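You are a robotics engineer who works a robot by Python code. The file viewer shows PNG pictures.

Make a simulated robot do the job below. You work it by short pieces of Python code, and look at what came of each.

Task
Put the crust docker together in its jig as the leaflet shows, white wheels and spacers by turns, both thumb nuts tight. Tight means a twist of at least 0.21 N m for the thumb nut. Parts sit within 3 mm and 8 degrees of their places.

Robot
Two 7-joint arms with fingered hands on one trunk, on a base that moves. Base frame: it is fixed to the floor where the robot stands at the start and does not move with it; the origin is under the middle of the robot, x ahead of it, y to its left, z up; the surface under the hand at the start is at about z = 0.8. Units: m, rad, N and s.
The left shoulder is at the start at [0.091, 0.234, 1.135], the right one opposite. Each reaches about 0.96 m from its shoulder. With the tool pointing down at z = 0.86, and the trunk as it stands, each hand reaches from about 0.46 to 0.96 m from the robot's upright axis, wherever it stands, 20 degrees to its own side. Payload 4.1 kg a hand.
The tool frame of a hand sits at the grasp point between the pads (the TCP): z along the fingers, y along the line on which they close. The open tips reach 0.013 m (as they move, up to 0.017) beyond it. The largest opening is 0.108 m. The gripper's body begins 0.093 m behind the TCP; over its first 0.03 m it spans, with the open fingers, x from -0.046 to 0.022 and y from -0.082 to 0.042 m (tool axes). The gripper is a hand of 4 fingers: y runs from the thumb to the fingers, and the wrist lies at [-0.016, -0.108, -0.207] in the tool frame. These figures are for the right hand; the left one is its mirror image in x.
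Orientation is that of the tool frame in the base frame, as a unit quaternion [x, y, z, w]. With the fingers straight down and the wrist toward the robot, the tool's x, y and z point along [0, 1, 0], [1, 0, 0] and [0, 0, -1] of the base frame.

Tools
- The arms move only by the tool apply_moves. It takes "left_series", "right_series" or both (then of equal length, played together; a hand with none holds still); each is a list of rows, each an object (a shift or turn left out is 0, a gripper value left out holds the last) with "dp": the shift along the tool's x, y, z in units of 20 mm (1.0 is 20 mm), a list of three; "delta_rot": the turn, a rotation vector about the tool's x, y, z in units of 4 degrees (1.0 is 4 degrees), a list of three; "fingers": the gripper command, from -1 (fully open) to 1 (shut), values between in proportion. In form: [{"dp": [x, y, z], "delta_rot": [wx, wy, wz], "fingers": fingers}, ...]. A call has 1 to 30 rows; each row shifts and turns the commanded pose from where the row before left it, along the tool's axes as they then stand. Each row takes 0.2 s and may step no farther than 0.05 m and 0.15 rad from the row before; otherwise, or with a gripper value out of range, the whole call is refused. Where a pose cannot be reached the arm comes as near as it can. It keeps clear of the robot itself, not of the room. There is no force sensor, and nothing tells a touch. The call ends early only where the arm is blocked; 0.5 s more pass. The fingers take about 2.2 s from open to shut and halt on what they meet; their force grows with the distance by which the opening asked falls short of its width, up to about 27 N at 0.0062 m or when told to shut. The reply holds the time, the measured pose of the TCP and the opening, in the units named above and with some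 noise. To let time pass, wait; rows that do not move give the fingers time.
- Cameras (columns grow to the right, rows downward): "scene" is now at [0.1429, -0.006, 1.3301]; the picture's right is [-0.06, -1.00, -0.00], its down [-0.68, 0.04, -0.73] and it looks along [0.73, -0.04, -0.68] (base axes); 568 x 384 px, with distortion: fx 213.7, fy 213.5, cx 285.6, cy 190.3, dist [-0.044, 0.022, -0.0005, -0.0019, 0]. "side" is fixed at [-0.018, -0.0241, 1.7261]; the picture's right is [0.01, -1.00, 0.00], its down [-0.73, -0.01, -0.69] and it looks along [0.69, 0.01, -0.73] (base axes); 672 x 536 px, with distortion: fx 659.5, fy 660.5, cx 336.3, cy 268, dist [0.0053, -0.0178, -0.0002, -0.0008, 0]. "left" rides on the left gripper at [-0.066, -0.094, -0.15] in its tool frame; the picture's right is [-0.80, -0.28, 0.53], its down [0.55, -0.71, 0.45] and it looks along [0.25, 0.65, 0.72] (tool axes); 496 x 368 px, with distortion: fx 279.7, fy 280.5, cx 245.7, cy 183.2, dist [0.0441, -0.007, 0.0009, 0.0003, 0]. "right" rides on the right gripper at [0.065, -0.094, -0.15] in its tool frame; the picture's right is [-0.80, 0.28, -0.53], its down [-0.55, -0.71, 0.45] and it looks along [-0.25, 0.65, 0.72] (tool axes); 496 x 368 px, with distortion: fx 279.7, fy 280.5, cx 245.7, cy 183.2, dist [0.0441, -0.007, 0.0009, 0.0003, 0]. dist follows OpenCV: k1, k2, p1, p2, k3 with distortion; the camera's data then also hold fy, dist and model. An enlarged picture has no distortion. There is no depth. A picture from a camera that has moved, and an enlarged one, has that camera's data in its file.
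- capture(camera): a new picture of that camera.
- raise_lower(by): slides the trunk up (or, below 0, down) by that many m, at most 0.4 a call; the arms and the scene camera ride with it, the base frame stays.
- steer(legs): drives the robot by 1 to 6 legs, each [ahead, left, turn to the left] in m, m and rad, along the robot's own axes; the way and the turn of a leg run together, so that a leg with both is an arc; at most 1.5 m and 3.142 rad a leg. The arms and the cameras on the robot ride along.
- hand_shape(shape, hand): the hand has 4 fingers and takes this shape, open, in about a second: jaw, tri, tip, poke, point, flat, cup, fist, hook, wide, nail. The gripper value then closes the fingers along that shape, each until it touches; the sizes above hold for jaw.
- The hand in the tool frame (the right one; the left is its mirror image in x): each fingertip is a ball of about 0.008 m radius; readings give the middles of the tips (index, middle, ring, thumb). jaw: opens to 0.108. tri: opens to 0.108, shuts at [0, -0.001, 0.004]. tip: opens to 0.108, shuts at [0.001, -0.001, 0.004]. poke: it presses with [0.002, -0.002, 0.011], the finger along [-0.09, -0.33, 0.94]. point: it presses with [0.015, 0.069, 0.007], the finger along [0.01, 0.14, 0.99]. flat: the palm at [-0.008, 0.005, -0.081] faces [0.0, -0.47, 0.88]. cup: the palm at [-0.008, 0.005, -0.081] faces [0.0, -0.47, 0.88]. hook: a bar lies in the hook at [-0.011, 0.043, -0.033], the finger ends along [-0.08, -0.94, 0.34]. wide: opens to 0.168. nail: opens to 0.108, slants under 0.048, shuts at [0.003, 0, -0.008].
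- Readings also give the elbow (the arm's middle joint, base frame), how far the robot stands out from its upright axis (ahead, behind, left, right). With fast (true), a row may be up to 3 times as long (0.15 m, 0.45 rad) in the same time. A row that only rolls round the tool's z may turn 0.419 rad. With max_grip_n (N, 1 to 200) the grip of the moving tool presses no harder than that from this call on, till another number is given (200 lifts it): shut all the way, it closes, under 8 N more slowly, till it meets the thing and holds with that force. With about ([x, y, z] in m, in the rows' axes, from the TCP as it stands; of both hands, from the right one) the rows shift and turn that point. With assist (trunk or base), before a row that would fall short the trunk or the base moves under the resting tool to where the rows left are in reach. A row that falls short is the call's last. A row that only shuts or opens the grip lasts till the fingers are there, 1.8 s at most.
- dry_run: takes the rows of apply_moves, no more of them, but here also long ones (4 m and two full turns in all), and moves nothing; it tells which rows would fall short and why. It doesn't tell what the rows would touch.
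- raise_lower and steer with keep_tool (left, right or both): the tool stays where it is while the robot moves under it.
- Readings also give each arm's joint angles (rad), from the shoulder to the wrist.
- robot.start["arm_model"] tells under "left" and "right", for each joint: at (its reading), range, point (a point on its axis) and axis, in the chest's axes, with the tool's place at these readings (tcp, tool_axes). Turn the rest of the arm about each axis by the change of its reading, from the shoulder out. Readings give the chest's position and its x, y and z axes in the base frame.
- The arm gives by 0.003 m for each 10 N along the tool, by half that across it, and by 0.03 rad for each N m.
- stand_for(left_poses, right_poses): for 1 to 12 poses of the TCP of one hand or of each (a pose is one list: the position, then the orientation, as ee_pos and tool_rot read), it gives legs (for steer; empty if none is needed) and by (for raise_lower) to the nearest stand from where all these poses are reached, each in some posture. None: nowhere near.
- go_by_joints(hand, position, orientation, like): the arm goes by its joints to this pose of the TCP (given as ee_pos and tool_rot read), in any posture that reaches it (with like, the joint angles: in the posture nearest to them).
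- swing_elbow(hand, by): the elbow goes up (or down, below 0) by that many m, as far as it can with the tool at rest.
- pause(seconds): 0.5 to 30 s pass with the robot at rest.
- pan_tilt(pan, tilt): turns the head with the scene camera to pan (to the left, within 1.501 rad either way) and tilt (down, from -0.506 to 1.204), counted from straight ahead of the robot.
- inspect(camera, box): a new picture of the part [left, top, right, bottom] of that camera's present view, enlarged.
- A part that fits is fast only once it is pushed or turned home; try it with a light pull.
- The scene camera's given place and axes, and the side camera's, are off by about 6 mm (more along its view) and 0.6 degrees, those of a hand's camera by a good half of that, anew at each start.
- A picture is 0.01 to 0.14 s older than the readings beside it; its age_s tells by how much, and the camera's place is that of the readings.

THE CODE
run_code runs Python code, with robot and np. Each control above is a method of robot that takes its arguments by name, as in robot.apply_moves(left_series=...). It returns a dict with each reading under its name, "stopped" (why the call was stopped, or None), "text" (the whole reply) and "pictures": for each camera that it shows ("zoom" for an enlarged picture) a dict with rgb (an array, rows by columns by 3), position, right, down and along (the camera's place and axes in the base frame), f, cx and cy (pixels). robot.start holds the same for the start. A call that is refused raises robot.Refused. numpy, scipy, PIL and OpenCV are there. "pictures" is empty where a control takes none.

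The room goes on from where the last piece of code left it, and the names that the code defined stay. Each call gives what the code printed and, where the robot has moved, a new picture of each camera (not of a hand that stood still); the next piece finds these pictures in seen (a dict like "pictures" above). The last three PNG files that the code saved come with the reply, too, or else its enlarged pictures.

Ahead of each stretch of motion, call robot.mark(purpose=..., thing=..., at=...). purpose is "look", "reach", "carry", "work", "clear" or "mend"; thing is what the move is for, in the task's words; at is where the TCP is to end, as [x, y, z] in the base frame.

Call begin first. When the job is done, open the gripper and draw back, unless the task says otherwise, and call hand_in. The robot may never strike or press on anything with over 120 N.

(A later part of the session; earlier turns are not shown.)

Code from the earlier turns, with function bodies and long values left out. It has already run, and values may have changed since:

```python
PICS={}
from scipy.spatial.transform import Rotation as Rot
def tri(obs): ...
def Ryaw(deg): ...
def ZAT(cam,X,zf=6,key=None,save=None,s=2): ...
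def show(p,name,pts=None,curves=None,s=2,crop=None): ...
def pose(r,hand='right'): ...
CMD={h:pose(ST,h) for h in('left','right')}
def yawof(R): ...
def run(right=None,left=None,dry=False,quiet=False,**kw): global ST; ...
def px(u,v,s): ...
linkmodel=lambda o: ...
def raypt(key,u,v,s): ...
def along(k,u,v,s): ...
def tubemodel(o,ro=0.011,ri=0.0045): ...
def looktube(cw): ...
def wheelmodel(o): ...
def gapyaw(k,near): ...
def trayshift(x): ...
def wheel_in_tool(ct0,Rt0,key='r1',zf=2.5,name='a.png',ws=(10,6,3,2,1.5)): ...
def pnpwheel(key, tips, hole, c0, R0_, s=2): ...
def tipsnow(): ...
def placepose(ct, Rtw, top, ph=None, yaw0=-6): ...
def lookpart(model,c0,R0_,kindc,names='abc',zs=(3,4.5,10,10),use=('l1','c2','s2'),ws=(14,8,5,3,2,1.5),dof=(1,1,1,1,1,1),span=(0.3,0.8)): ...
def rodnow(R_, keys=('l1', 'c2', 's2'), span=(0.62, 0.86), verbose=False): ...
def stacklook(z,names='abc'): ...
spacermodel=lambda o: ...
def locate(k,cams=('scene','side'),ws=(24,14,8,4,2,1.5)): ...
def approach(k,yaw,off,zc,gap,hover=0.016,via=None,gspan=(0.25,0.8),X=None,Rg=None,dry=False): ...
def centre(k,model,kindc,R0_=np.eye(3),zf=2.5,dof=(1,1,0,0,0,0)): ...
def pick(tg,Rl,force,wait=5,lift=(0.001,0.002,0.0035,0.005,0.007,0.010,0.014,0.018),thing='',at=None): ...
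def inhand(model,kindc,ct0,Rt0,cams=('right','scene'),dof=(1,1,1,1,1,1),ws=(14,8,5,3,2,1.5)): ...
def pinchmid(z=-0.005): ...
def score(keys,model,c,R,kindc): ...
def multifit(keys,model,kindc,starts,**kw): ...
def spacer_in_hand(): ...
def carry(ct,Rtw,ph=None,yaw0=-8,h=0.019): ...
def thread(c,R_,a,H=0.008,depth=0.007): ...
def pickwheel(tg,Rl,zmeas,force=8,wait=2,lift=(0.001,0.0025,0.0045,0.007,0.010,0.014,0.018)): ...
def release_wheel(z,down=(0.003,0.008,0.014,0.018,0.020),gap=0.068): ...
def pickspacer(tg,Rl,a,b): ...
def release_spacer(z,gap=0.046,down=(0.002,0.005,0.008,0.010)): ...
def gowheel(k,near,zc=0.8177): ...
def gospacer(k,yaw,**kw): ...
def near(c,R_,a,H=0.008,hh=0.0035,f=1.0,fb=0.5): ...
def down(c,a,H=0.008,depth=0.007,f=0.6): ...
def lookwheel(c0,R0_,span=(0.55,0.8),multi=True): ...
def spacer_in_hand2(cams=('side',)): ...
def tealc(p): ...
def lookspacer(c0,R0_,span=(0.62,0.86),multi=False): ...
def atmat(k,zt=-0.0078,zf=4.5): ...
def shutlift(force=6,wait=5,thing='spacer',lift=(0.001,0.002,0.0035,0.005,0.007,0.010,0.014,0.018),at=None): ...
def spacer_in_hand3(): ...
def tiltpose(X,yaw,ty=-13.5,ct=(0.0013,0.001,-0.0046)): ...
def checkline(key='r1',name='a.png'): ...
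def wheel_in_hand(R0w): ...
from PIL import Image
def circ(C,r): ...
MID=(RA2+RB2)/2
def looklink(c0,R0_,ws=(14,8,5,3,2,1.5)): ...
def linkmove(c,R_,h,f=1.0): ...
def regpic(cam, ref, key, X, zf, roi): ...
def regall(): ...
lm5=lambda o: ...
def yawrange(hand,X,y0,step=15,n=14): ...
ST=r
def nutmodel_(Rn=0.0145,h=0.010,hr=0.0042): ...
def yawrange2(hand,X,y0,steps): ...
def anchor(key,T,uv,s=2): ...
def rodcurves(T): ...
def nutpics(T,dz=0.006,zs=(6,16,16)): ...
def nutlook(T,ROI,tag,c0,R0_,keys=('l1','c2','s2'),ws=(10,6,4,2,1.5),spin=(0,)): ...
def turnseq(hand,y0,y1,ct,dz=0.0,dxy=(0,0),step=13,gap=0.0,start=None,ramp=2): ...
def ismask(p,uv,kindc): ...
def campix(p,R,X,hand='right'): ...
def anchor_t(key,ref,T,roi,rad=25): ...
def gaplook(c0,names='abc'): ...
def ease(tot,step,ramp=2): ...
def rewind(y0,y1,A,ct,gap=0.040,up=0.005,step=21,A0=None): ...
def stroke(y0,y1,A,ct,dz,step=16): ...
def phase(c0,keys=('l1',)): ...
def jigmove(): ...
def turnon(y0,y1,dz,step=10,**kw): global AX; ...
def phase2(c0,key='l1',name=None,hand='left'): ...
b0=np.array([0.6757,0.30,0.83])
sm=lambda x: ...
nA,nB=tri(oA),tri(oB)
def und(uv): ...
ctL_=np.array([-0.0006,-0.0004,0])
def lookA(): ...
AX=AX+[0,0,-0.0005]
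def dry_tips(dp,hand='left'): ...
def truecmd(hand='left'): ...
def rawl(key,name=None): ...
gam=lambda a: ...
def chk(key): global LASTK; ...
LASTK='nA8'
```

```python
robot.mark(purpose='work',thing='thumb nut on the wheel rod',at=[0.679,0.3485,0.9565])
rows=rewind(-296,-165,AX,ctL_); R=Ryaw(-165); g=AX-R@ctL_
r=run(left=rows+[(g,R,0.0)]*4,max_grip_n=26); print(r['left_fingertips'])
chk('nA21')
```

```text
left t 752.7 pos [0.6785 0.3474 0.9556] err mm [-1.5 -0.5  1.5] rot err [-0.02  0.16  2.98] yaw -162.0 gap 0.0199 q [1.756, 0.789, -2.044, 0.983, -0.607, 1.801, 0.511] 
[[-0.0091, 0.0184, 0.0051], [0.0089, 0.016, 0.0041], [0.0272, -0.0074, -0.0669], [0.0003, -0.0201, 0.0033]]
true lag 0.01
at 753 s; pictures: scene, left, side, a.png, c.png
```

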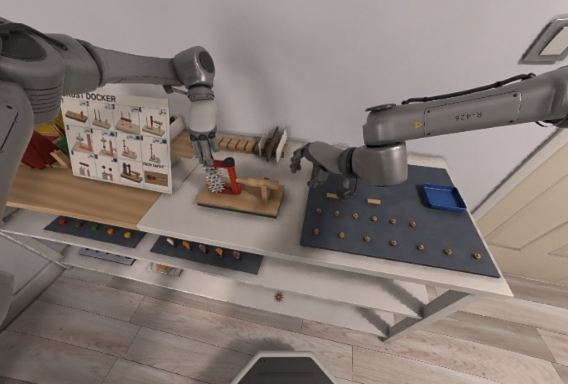

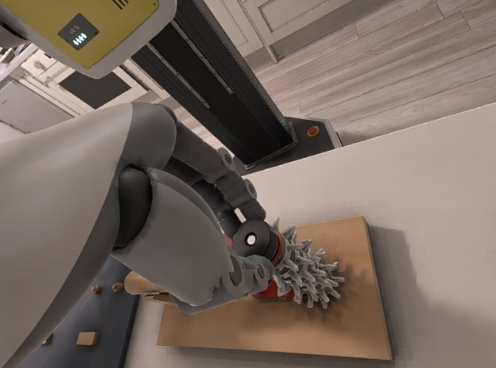

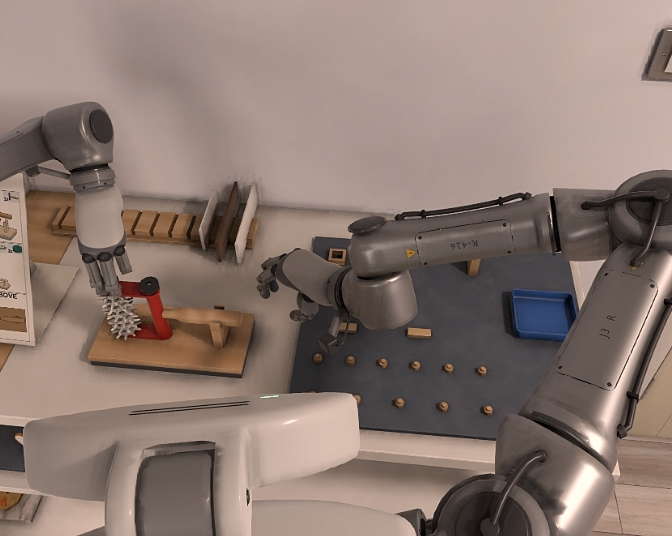

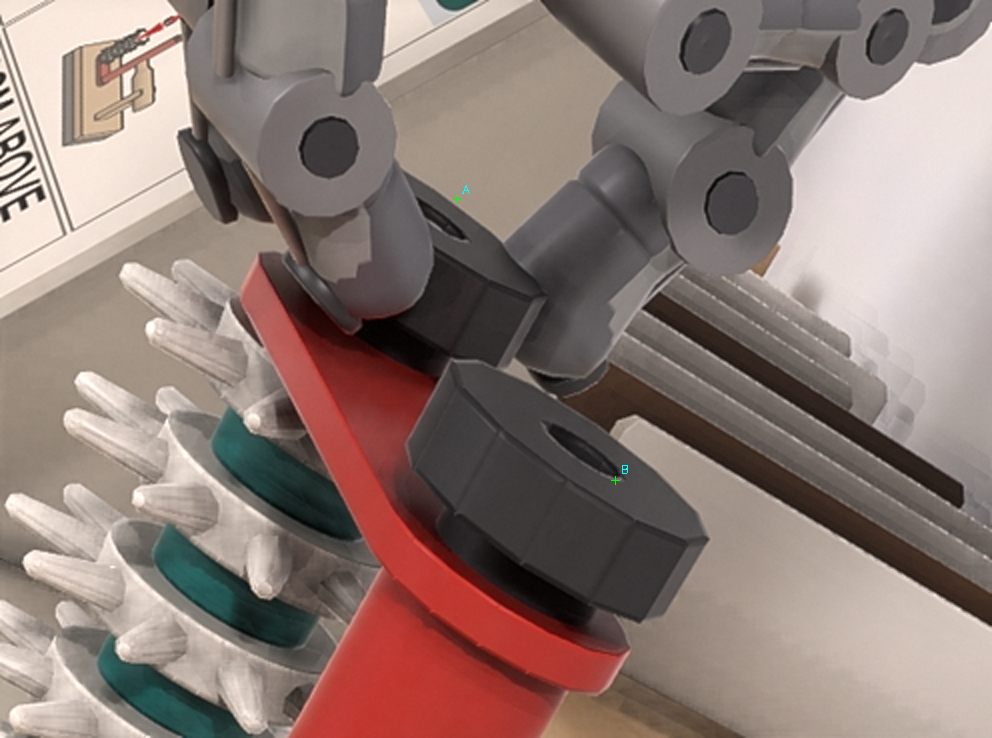

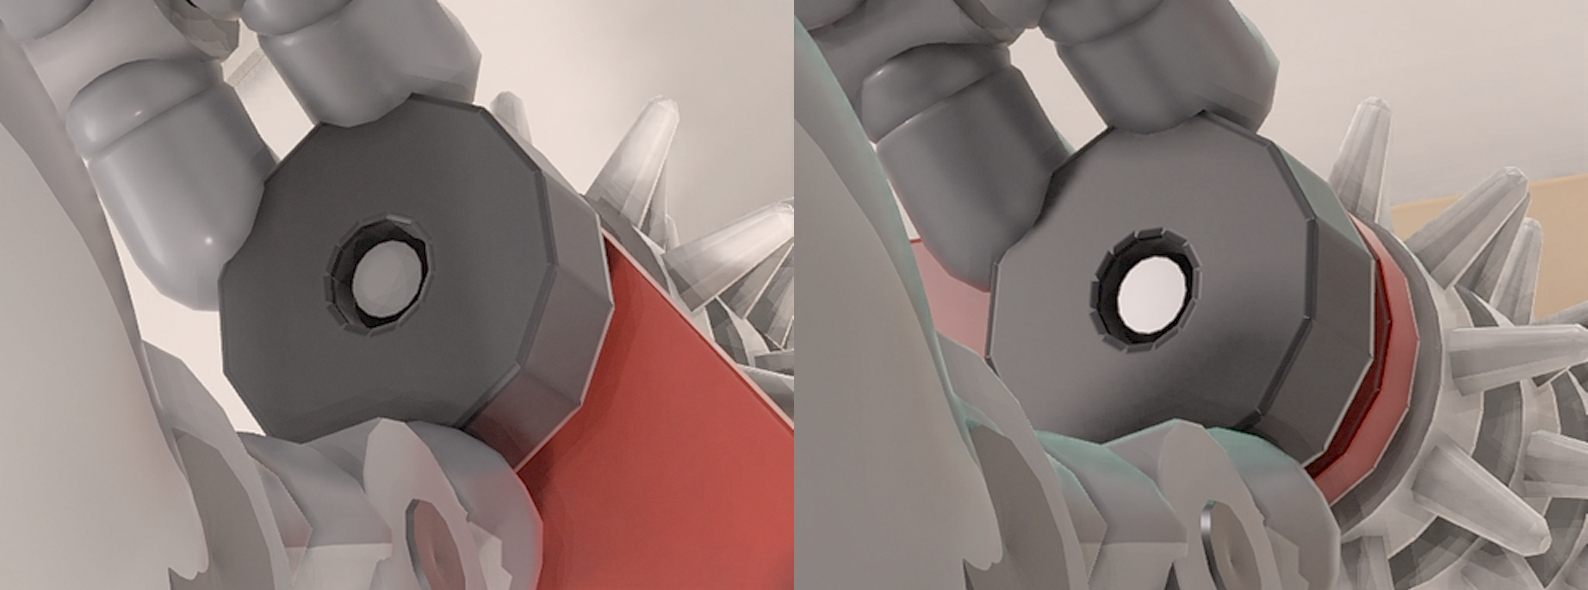

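```python
r=turnon(-165,-182,0.0,step=6)
chk('nA22')
```

```text
left t 754.2 pos [0.6807 0.3459 0.9555] err mm [ 0.8 -2.1  1.4] rot err [-0.32  0.17  3.46] yaw -178.5 gap 0.018 q [1.777, 0.744, -2.042, 0.97, -0.735, 1.871, 0.274] 
[[-0.0092, 0.0186, 0.0046], [0.0099, 0.0126, 0.0037], [0.0264, -0.0054, -0.0712], [0.0009, -0.0191, 0.0019]]
true lag 0.49
at 754 s; pictures: scene, left, side, a.png, c.png
```

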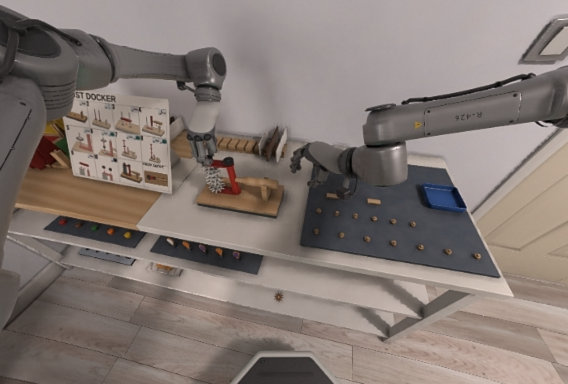

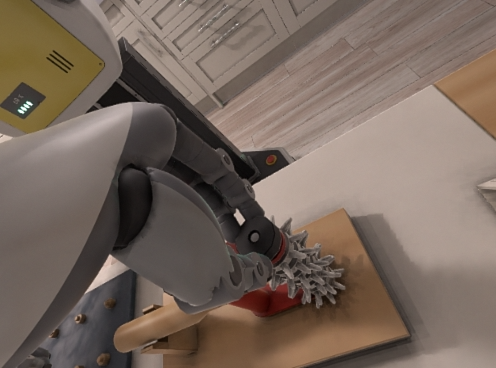

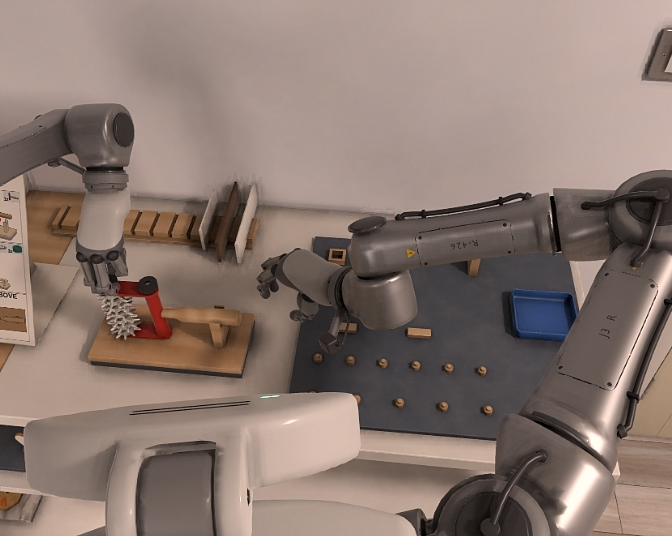

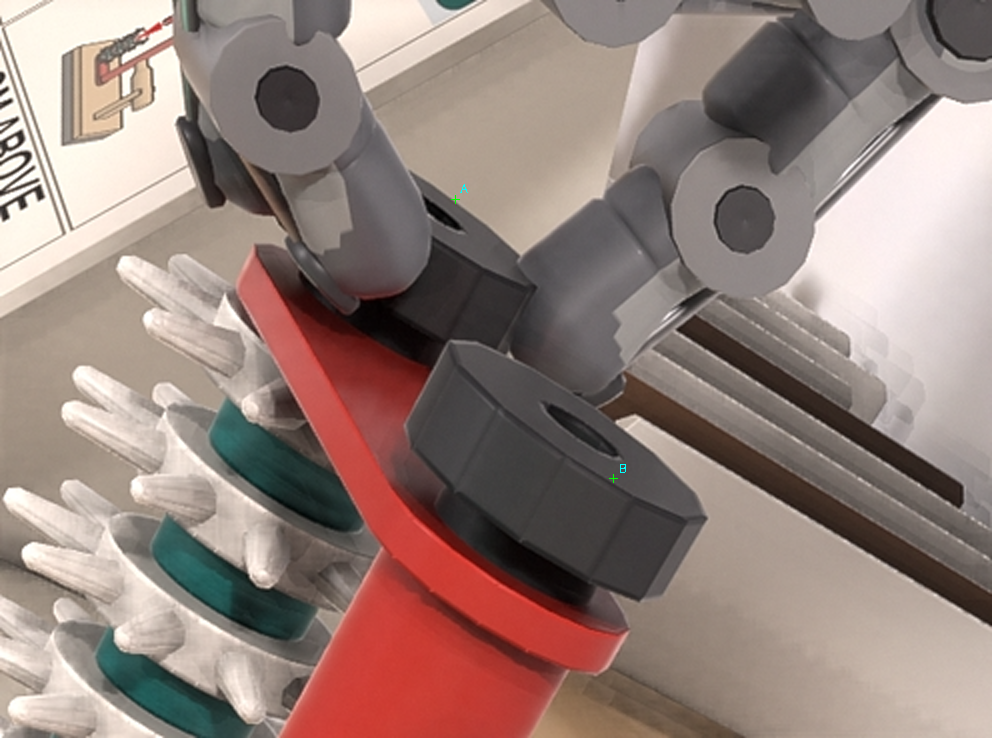

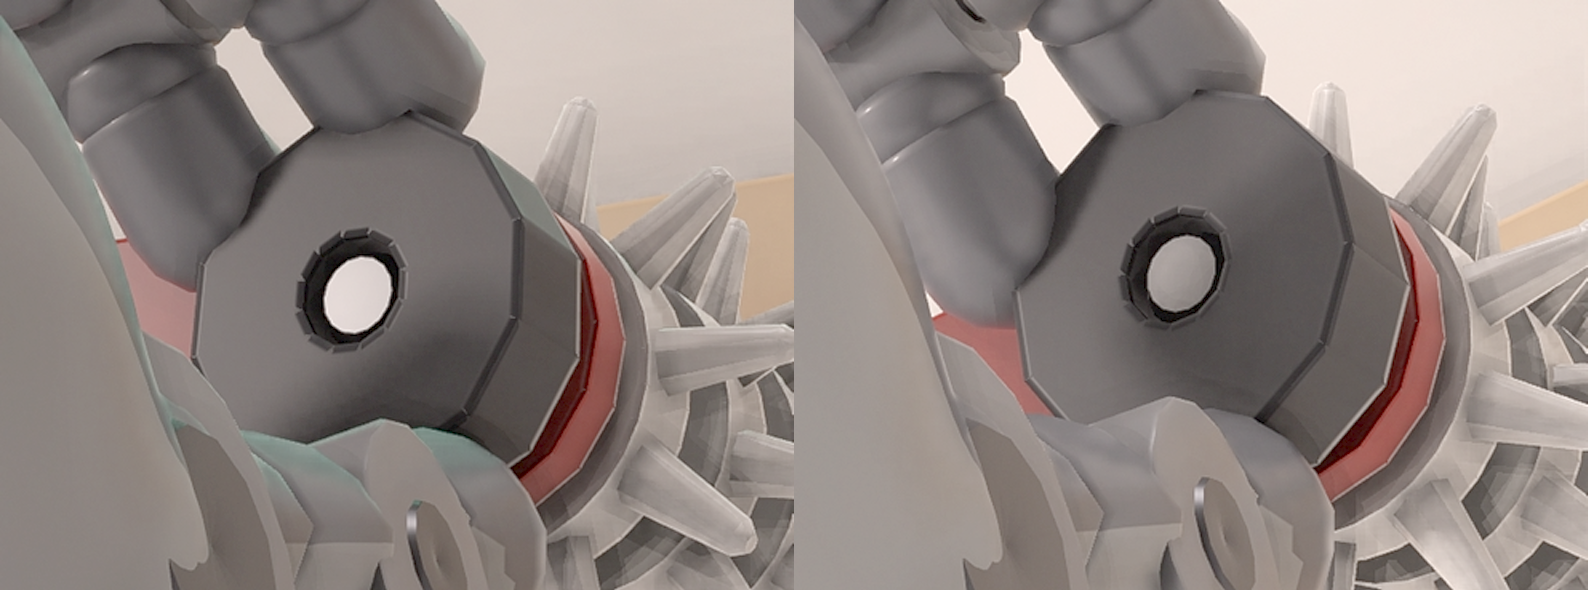

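```python
pt,Rt=truecmd()
def lagmeas(n=4):
    global ST
    out=[]
    for k in range(n):
        ST=robot.pause(seconds=0.5); pm,Rm=pose(ST,'left')
        out.append(np.r_[(pm-pt)*1000,np.degrees(Rot.from_matrix(Rm@Rt.T).as_rotvec())]); print(out[-1].round(2),ST['left_joint angles'],ST['left_finger_gap'])
    print('mean',np.mean(out,0).round(2)); return np.array(out)
L1=lagmeas(4)
chk('nA23')
```

```text
[ 1.63 -1.54 -0.68 -0.23  0.18  0.66] [1.777, 0.744, -2.042, 0.97, -0.733, 1.871, 0.278] 0.0171
[ 1.63 -1.54 -0.58 -0.23  0.18  0.66] [1.777, 0.744, -2.042, 0.97, -0.733, 1.871, 0.278] 0.017
[ 1.63 -1.64 -0.58 -0.23  0.18  0.66] [1.777, 0.744, -2.042, 0.97, -0.733, 1.871, 0.278] 0.017
[ 1.63 -1.64 -0.58 -0.23  0.18  0.66] [1.777, 0.744, -2.04, 0.97, -0.733, 1.871, 0.278] 0.017
mean [ 1.63 -1.59 -0.6  -0.23  0.18  0.66]
true lag 0.65
at 756 s; pictures: scene, side, a.png, c.png
```

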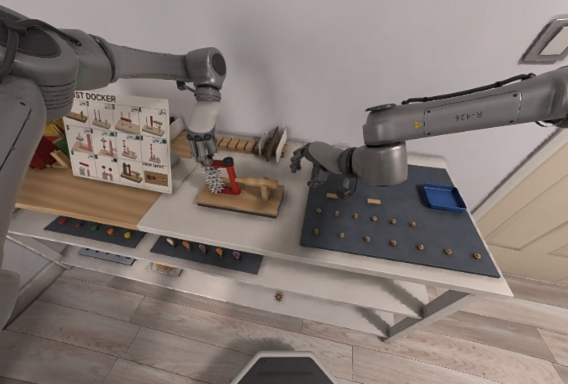

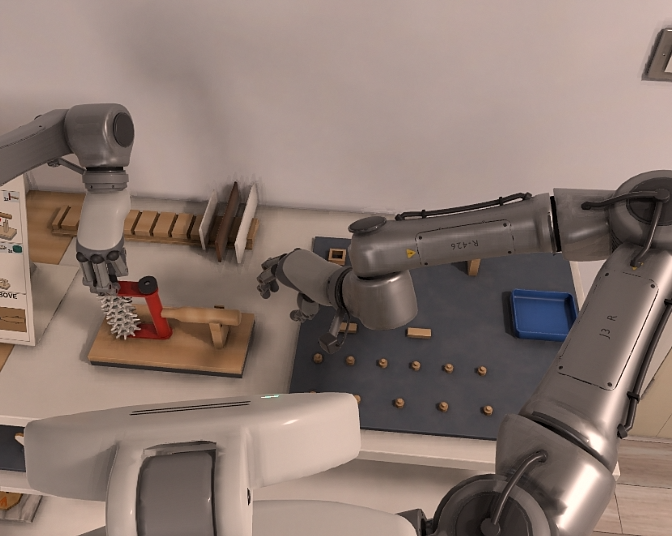

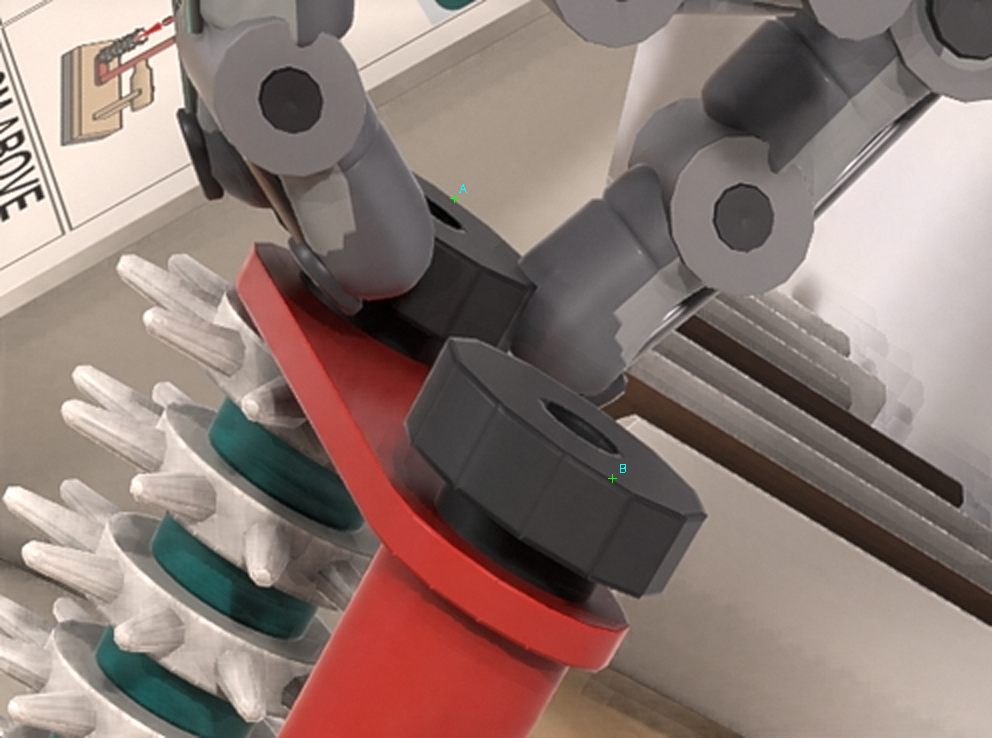

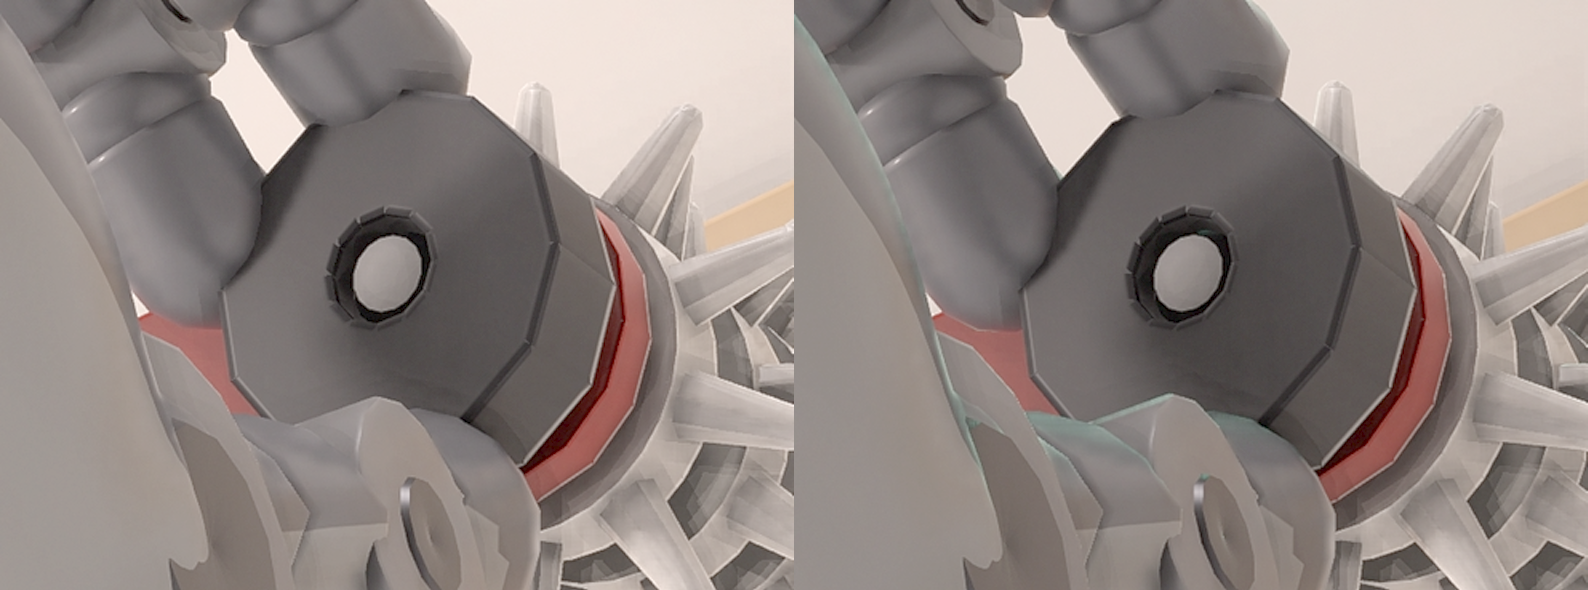

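```python
CMD['left']=(pt.copy(),Rt.copy()); p0,R0_=CMD['left']; print(p0,yawof(R0_))
AXB=np.array([0.6772,0.2846,0.9564]); y0=yawof(R0_); y0=y0-360 if y0>0 else y0
robot.mark(purpose='reach',thing='thumb nut on the handle rod',at=[float(a) for a in AXB])
rows=[(p0,R0_,0.048)]
n=8
for k in range(n):
    f=sm((k+1)/n); R=Ryaw(y0+(-172-y0)*f); q=p0+(AXB-R@ctL_-p0)*f+[0,0,0.004*np.sin(np.pi*(k+1)/n)]; rows.append((q,R,0.048))
r=run(left=rows); print(r['left_fingertips'])
ZAT('right',[MID],5,'r1'); show(PICS['r1'],'a.png',{'A':nA,'B':nB})
ZAT('left',[nB],3,'l1'); phase2(nB,name='b.png')
ZAT('right',[b0],4,'t1'); show(PICS['t1'],'c.png')
```

```text
[0.6791 0.3474 0.9563] -179.03660534192542
left t 759.4 pos [0.6763 0.2828 0.9575] err mm [-0.6 -1.2  1.1] rot err [ 0.08  0.09 -0.13] yaw -172.1 gap 0.0489 q [1.796, 0.677, -2.032, 1.004, -0.623, 1.808, 0.471] 
[[-0.0098, 0.0328, 0.0039], [0.0102, 0.0313, 0.0044], [0.0269, -0.0082, -0.0602], [0.0031, -0.032, 0.0023]]
phase 2.2 (peak 3, contrast 0.007) in hand 24.4 in tool [-3.   0.4  0.7]
at 759 s; pictures: scene, left, side, a.png, b.png, c.png
```

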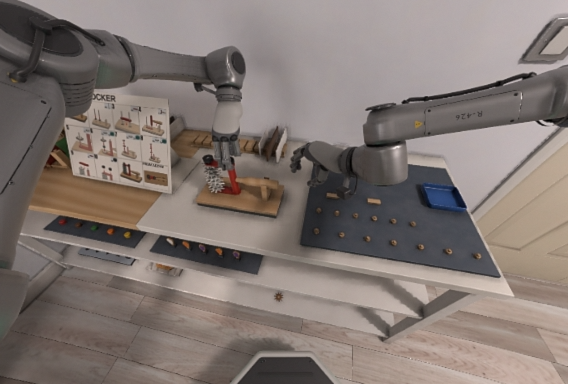

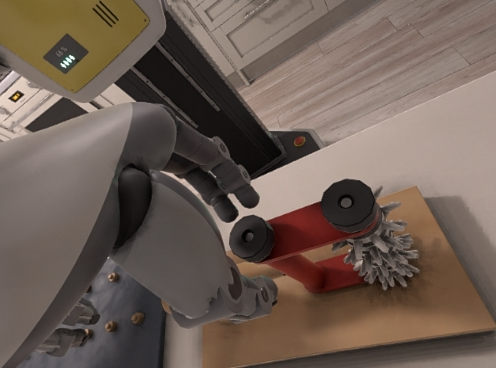

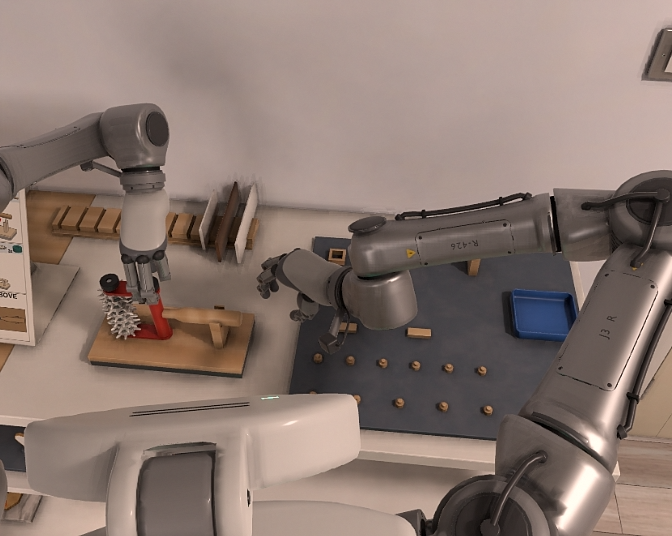

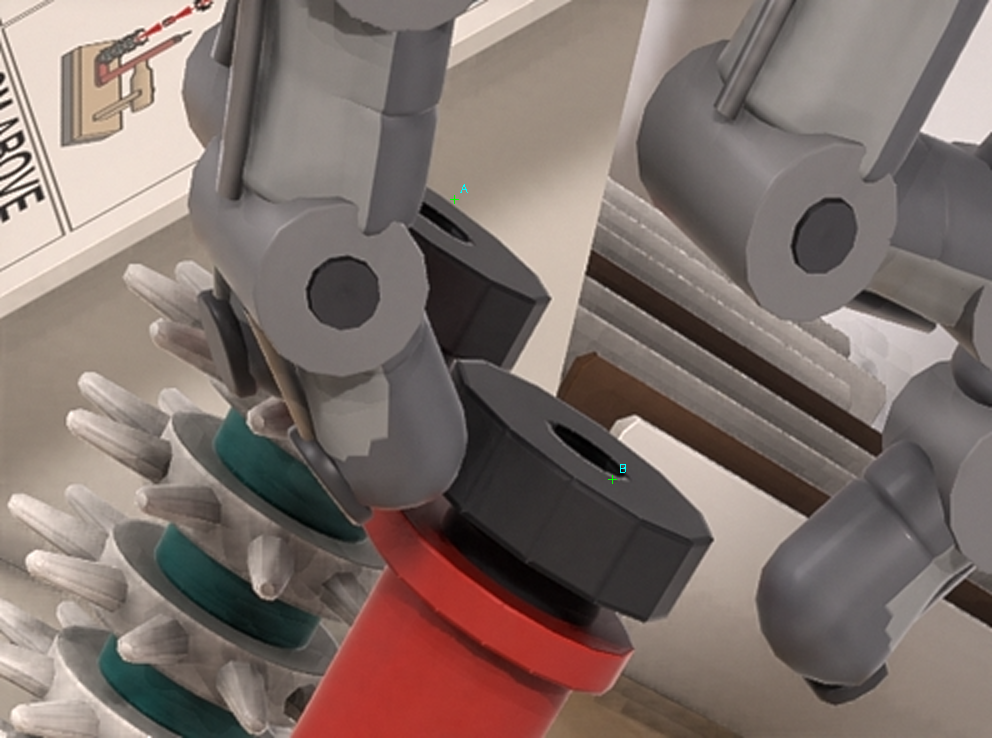

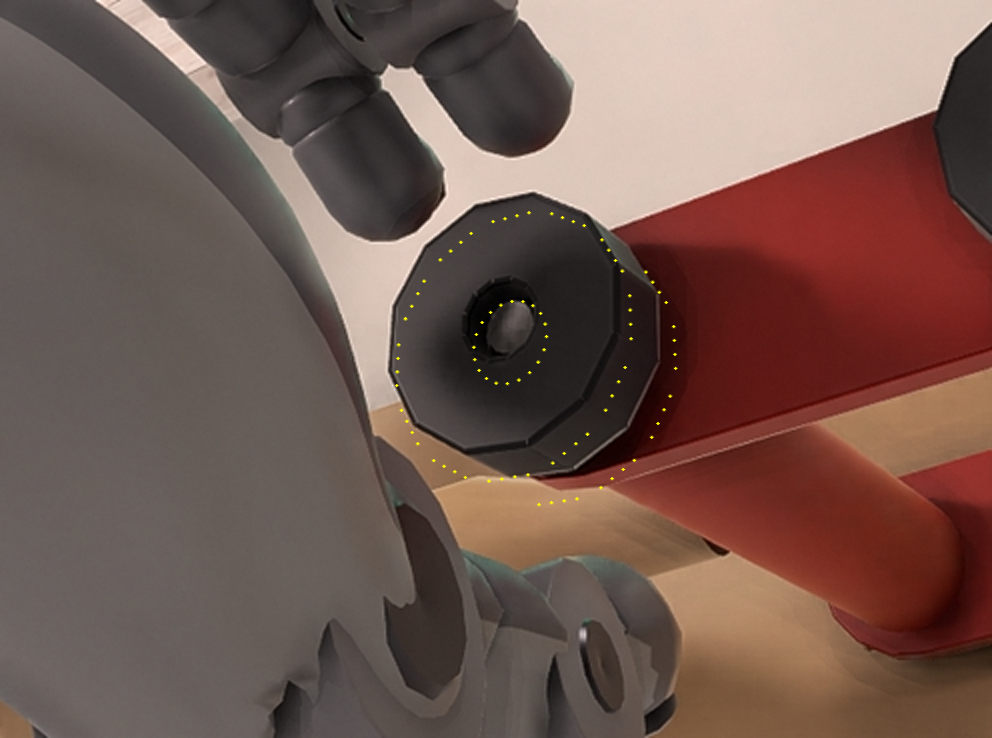

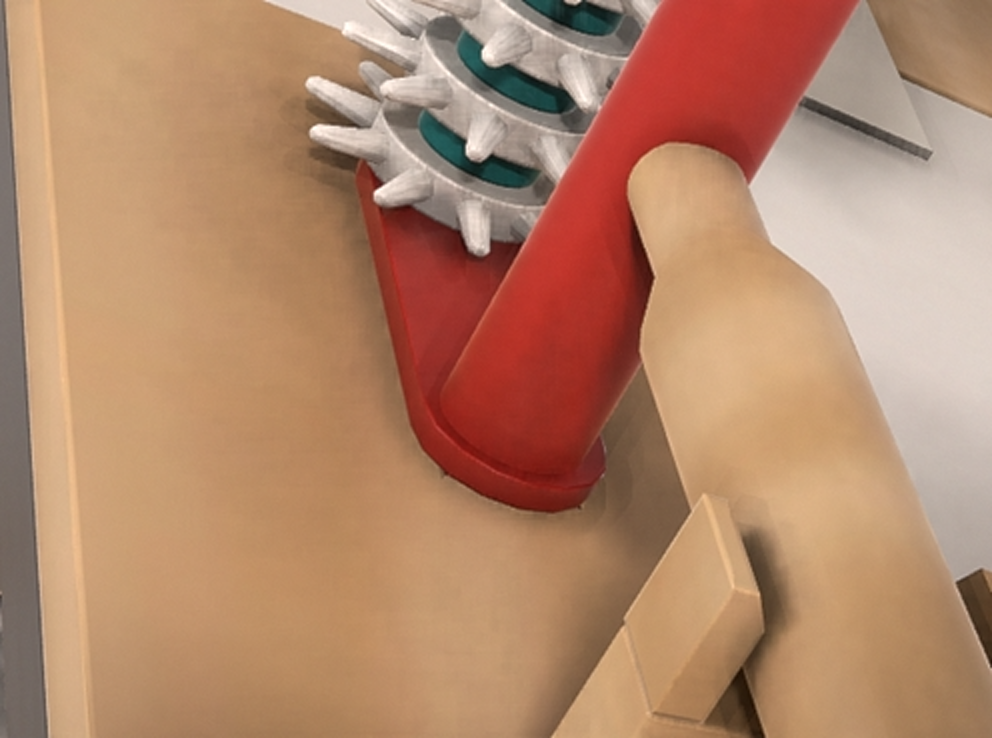

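```python
def intool(p,uv,zt):
    # ray in the tool frame from the nominal camera mount, cut at tool height zt
    Rm_=np.array([[-0.80,-0.28,0.53],[0.55,-0.71,0.45],[0.25,0.65,0.72]]).T; u_,_,vt=np.linalg.svd(Rm_); Rm_=u_@vt
    d=Rm_@np.array([(uv[0]-p['cx'])/p['f'],(uv[1]-p['cy'])/p['f'],1.]); o=np.array([-0.066,-0.094,-0.15]); return (o+d*(zt-o[2])/d[2])*1000
print('A centred grip',intool(PICS['nA14'],px(347,295,1.6),0),'A 26N start',intool(PICS['nA21'],px(353,290,1.6),0),'B now',intool(PICS['l1'],px(499,320,2),0))
ZAT('side',[MID],8,'s2'); ZAT('scene',[MID],8,'c2')
X=tri([(PICS['l1'],px(499,320,2)),(PICS['r1'],px(585,450,2))]); print(X, CMD['left'][0])
show(PICS['s2'],'a.png',{'B':X})
```

```text
A centred grip [-2.3426 -1.8963  0.    ] A 26N start [-2.9536 -1.7983  0.    ] B now [-1.4637  1.7627  0.    ]
[0.6741 0.2852 0.958 ] [0.6769 0.284  0.9564]
at 759 s; pictures: a.png
```

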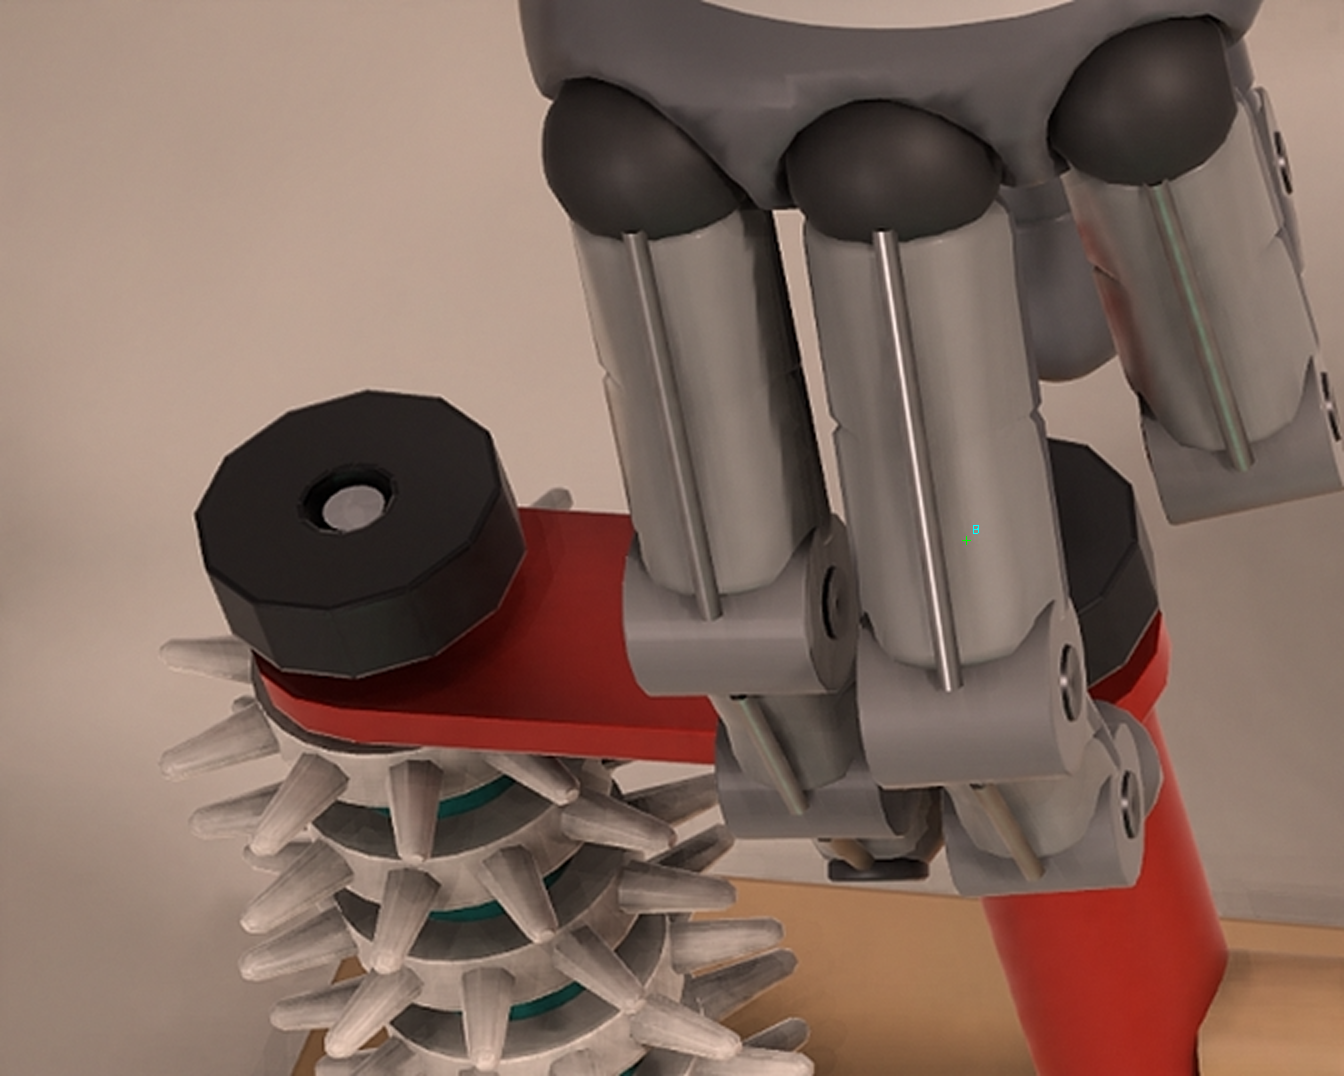

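```python
p0,R0_=CMD['left']; g=p0+R0_@np.array([0,0.0027,-0.0004]); AX=g+R0_@ctL_; print(AX)
robot.mark(purpose='work',thing='thumb nut on the handle rod',at=[float(a) for a in g])
r=run(left=[(g,R0_,0.044),(g,R0_,0.0)]+[(g,R0_,0.0)]*3,max_grip_n=26); print(r['left_fingertips'])
def chk(key):
    global LASTK
    pm,Rm=pose(ST,'left'); print('lag %.2f'%(np.degrees(Rot.from_matrix(Rm@CMD['left'][1].T).as_rotvec())[2]))
    ZAT('right',[MID],5,'r1'); PICS['r'+key]=PICS['r1']; show(PICS['r1'],'a.png',{'A':nA,'B':nB})
    rawl(key); Image.fromarray(np.hstack([gam(show(PICS[k],None,s=1.6)) for k in(LASTK,key)])).save('c.png'); LASTK=key
LASTK='nA21'; chk('nB1')
```

```text
[0.6745 0.2842 0.9568]
left t 761.8 pos [0.6745 0.2826 0.9576] err mm [ 0.3 -1.   0.8] rot err [0.15 0.17 0.03] yaw -172.0 gap 0.0179 q [1.798, 0.684, -2.03, 1.019, -0.623, 1.801, 0.48] 
[[-0.0111, 0.0155, 0.0045], [0.0099, 0.0171, 0.0044], [0.0274, -0.0076, -0.0673], [0.0006, -0.0196, 0.0027]]
lag 0.03
at 762 s; pictures: scene, left, side, a.png, c.png
```

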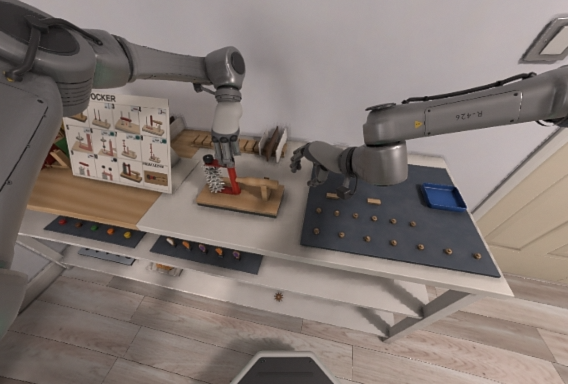

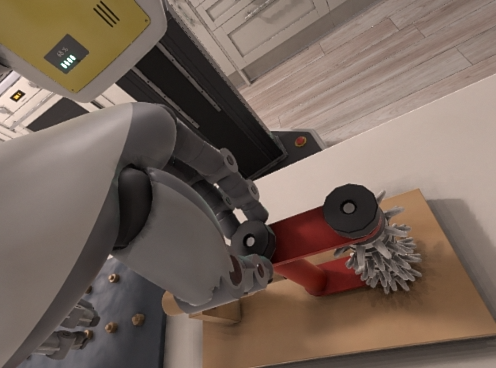

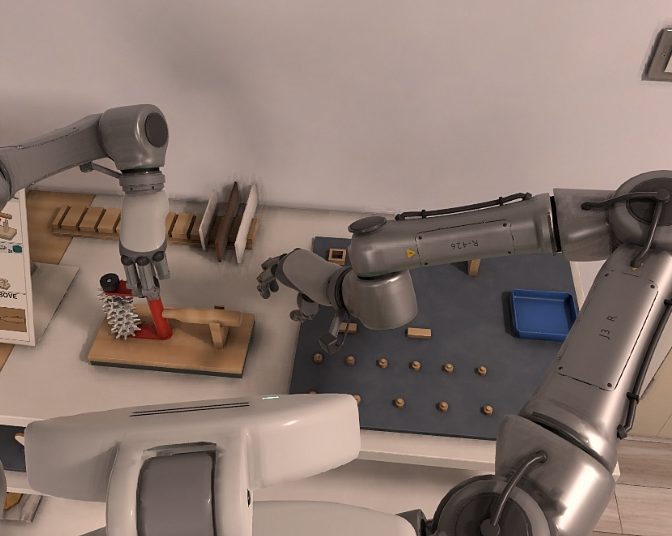

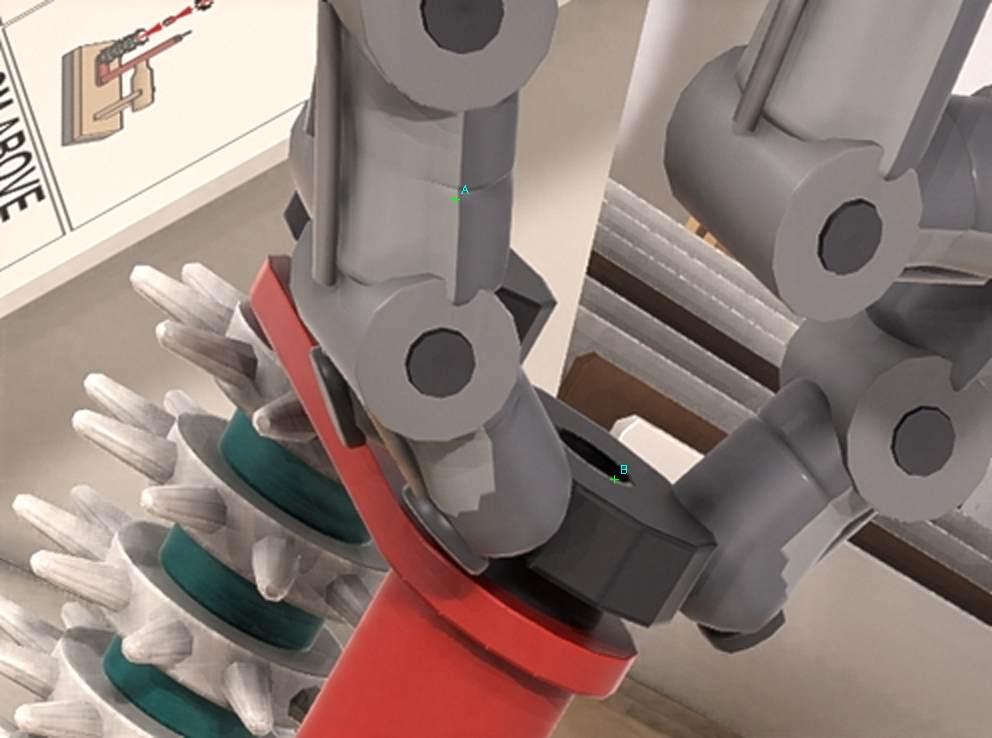

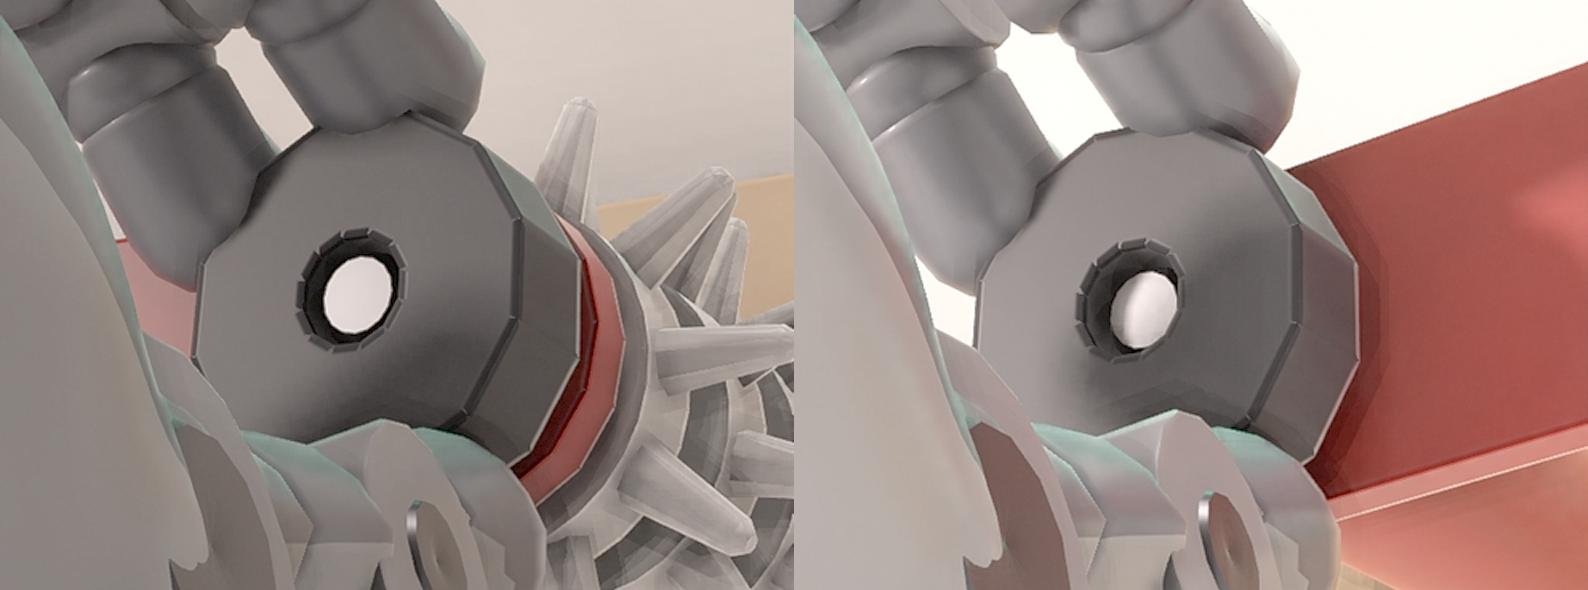

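```python
r=turnon(-172,-188,0.0,step=6)
chk('nB2')
```

```text
left t 763.3 pos [0.6741 0.2836 0.9568] err mm [ 0.1 -0.1  0. ] rot err [0.01 0.16 0.3 ] yaw 172.3 gap 0.0173 q [1.819, 0.644, -2.025, 1.018, -0.745, 1.861, 0.258] 
[[-0.0111, 0.0155, 0.0045], [0.009, 0.0145, 0.0042], [0.0263, -0.004, -0.0709], [0.0006, -0.0196, 0.0027]]
lag 0.30
at 763 s; pictures: scene, left, side, a.png, c.png
```

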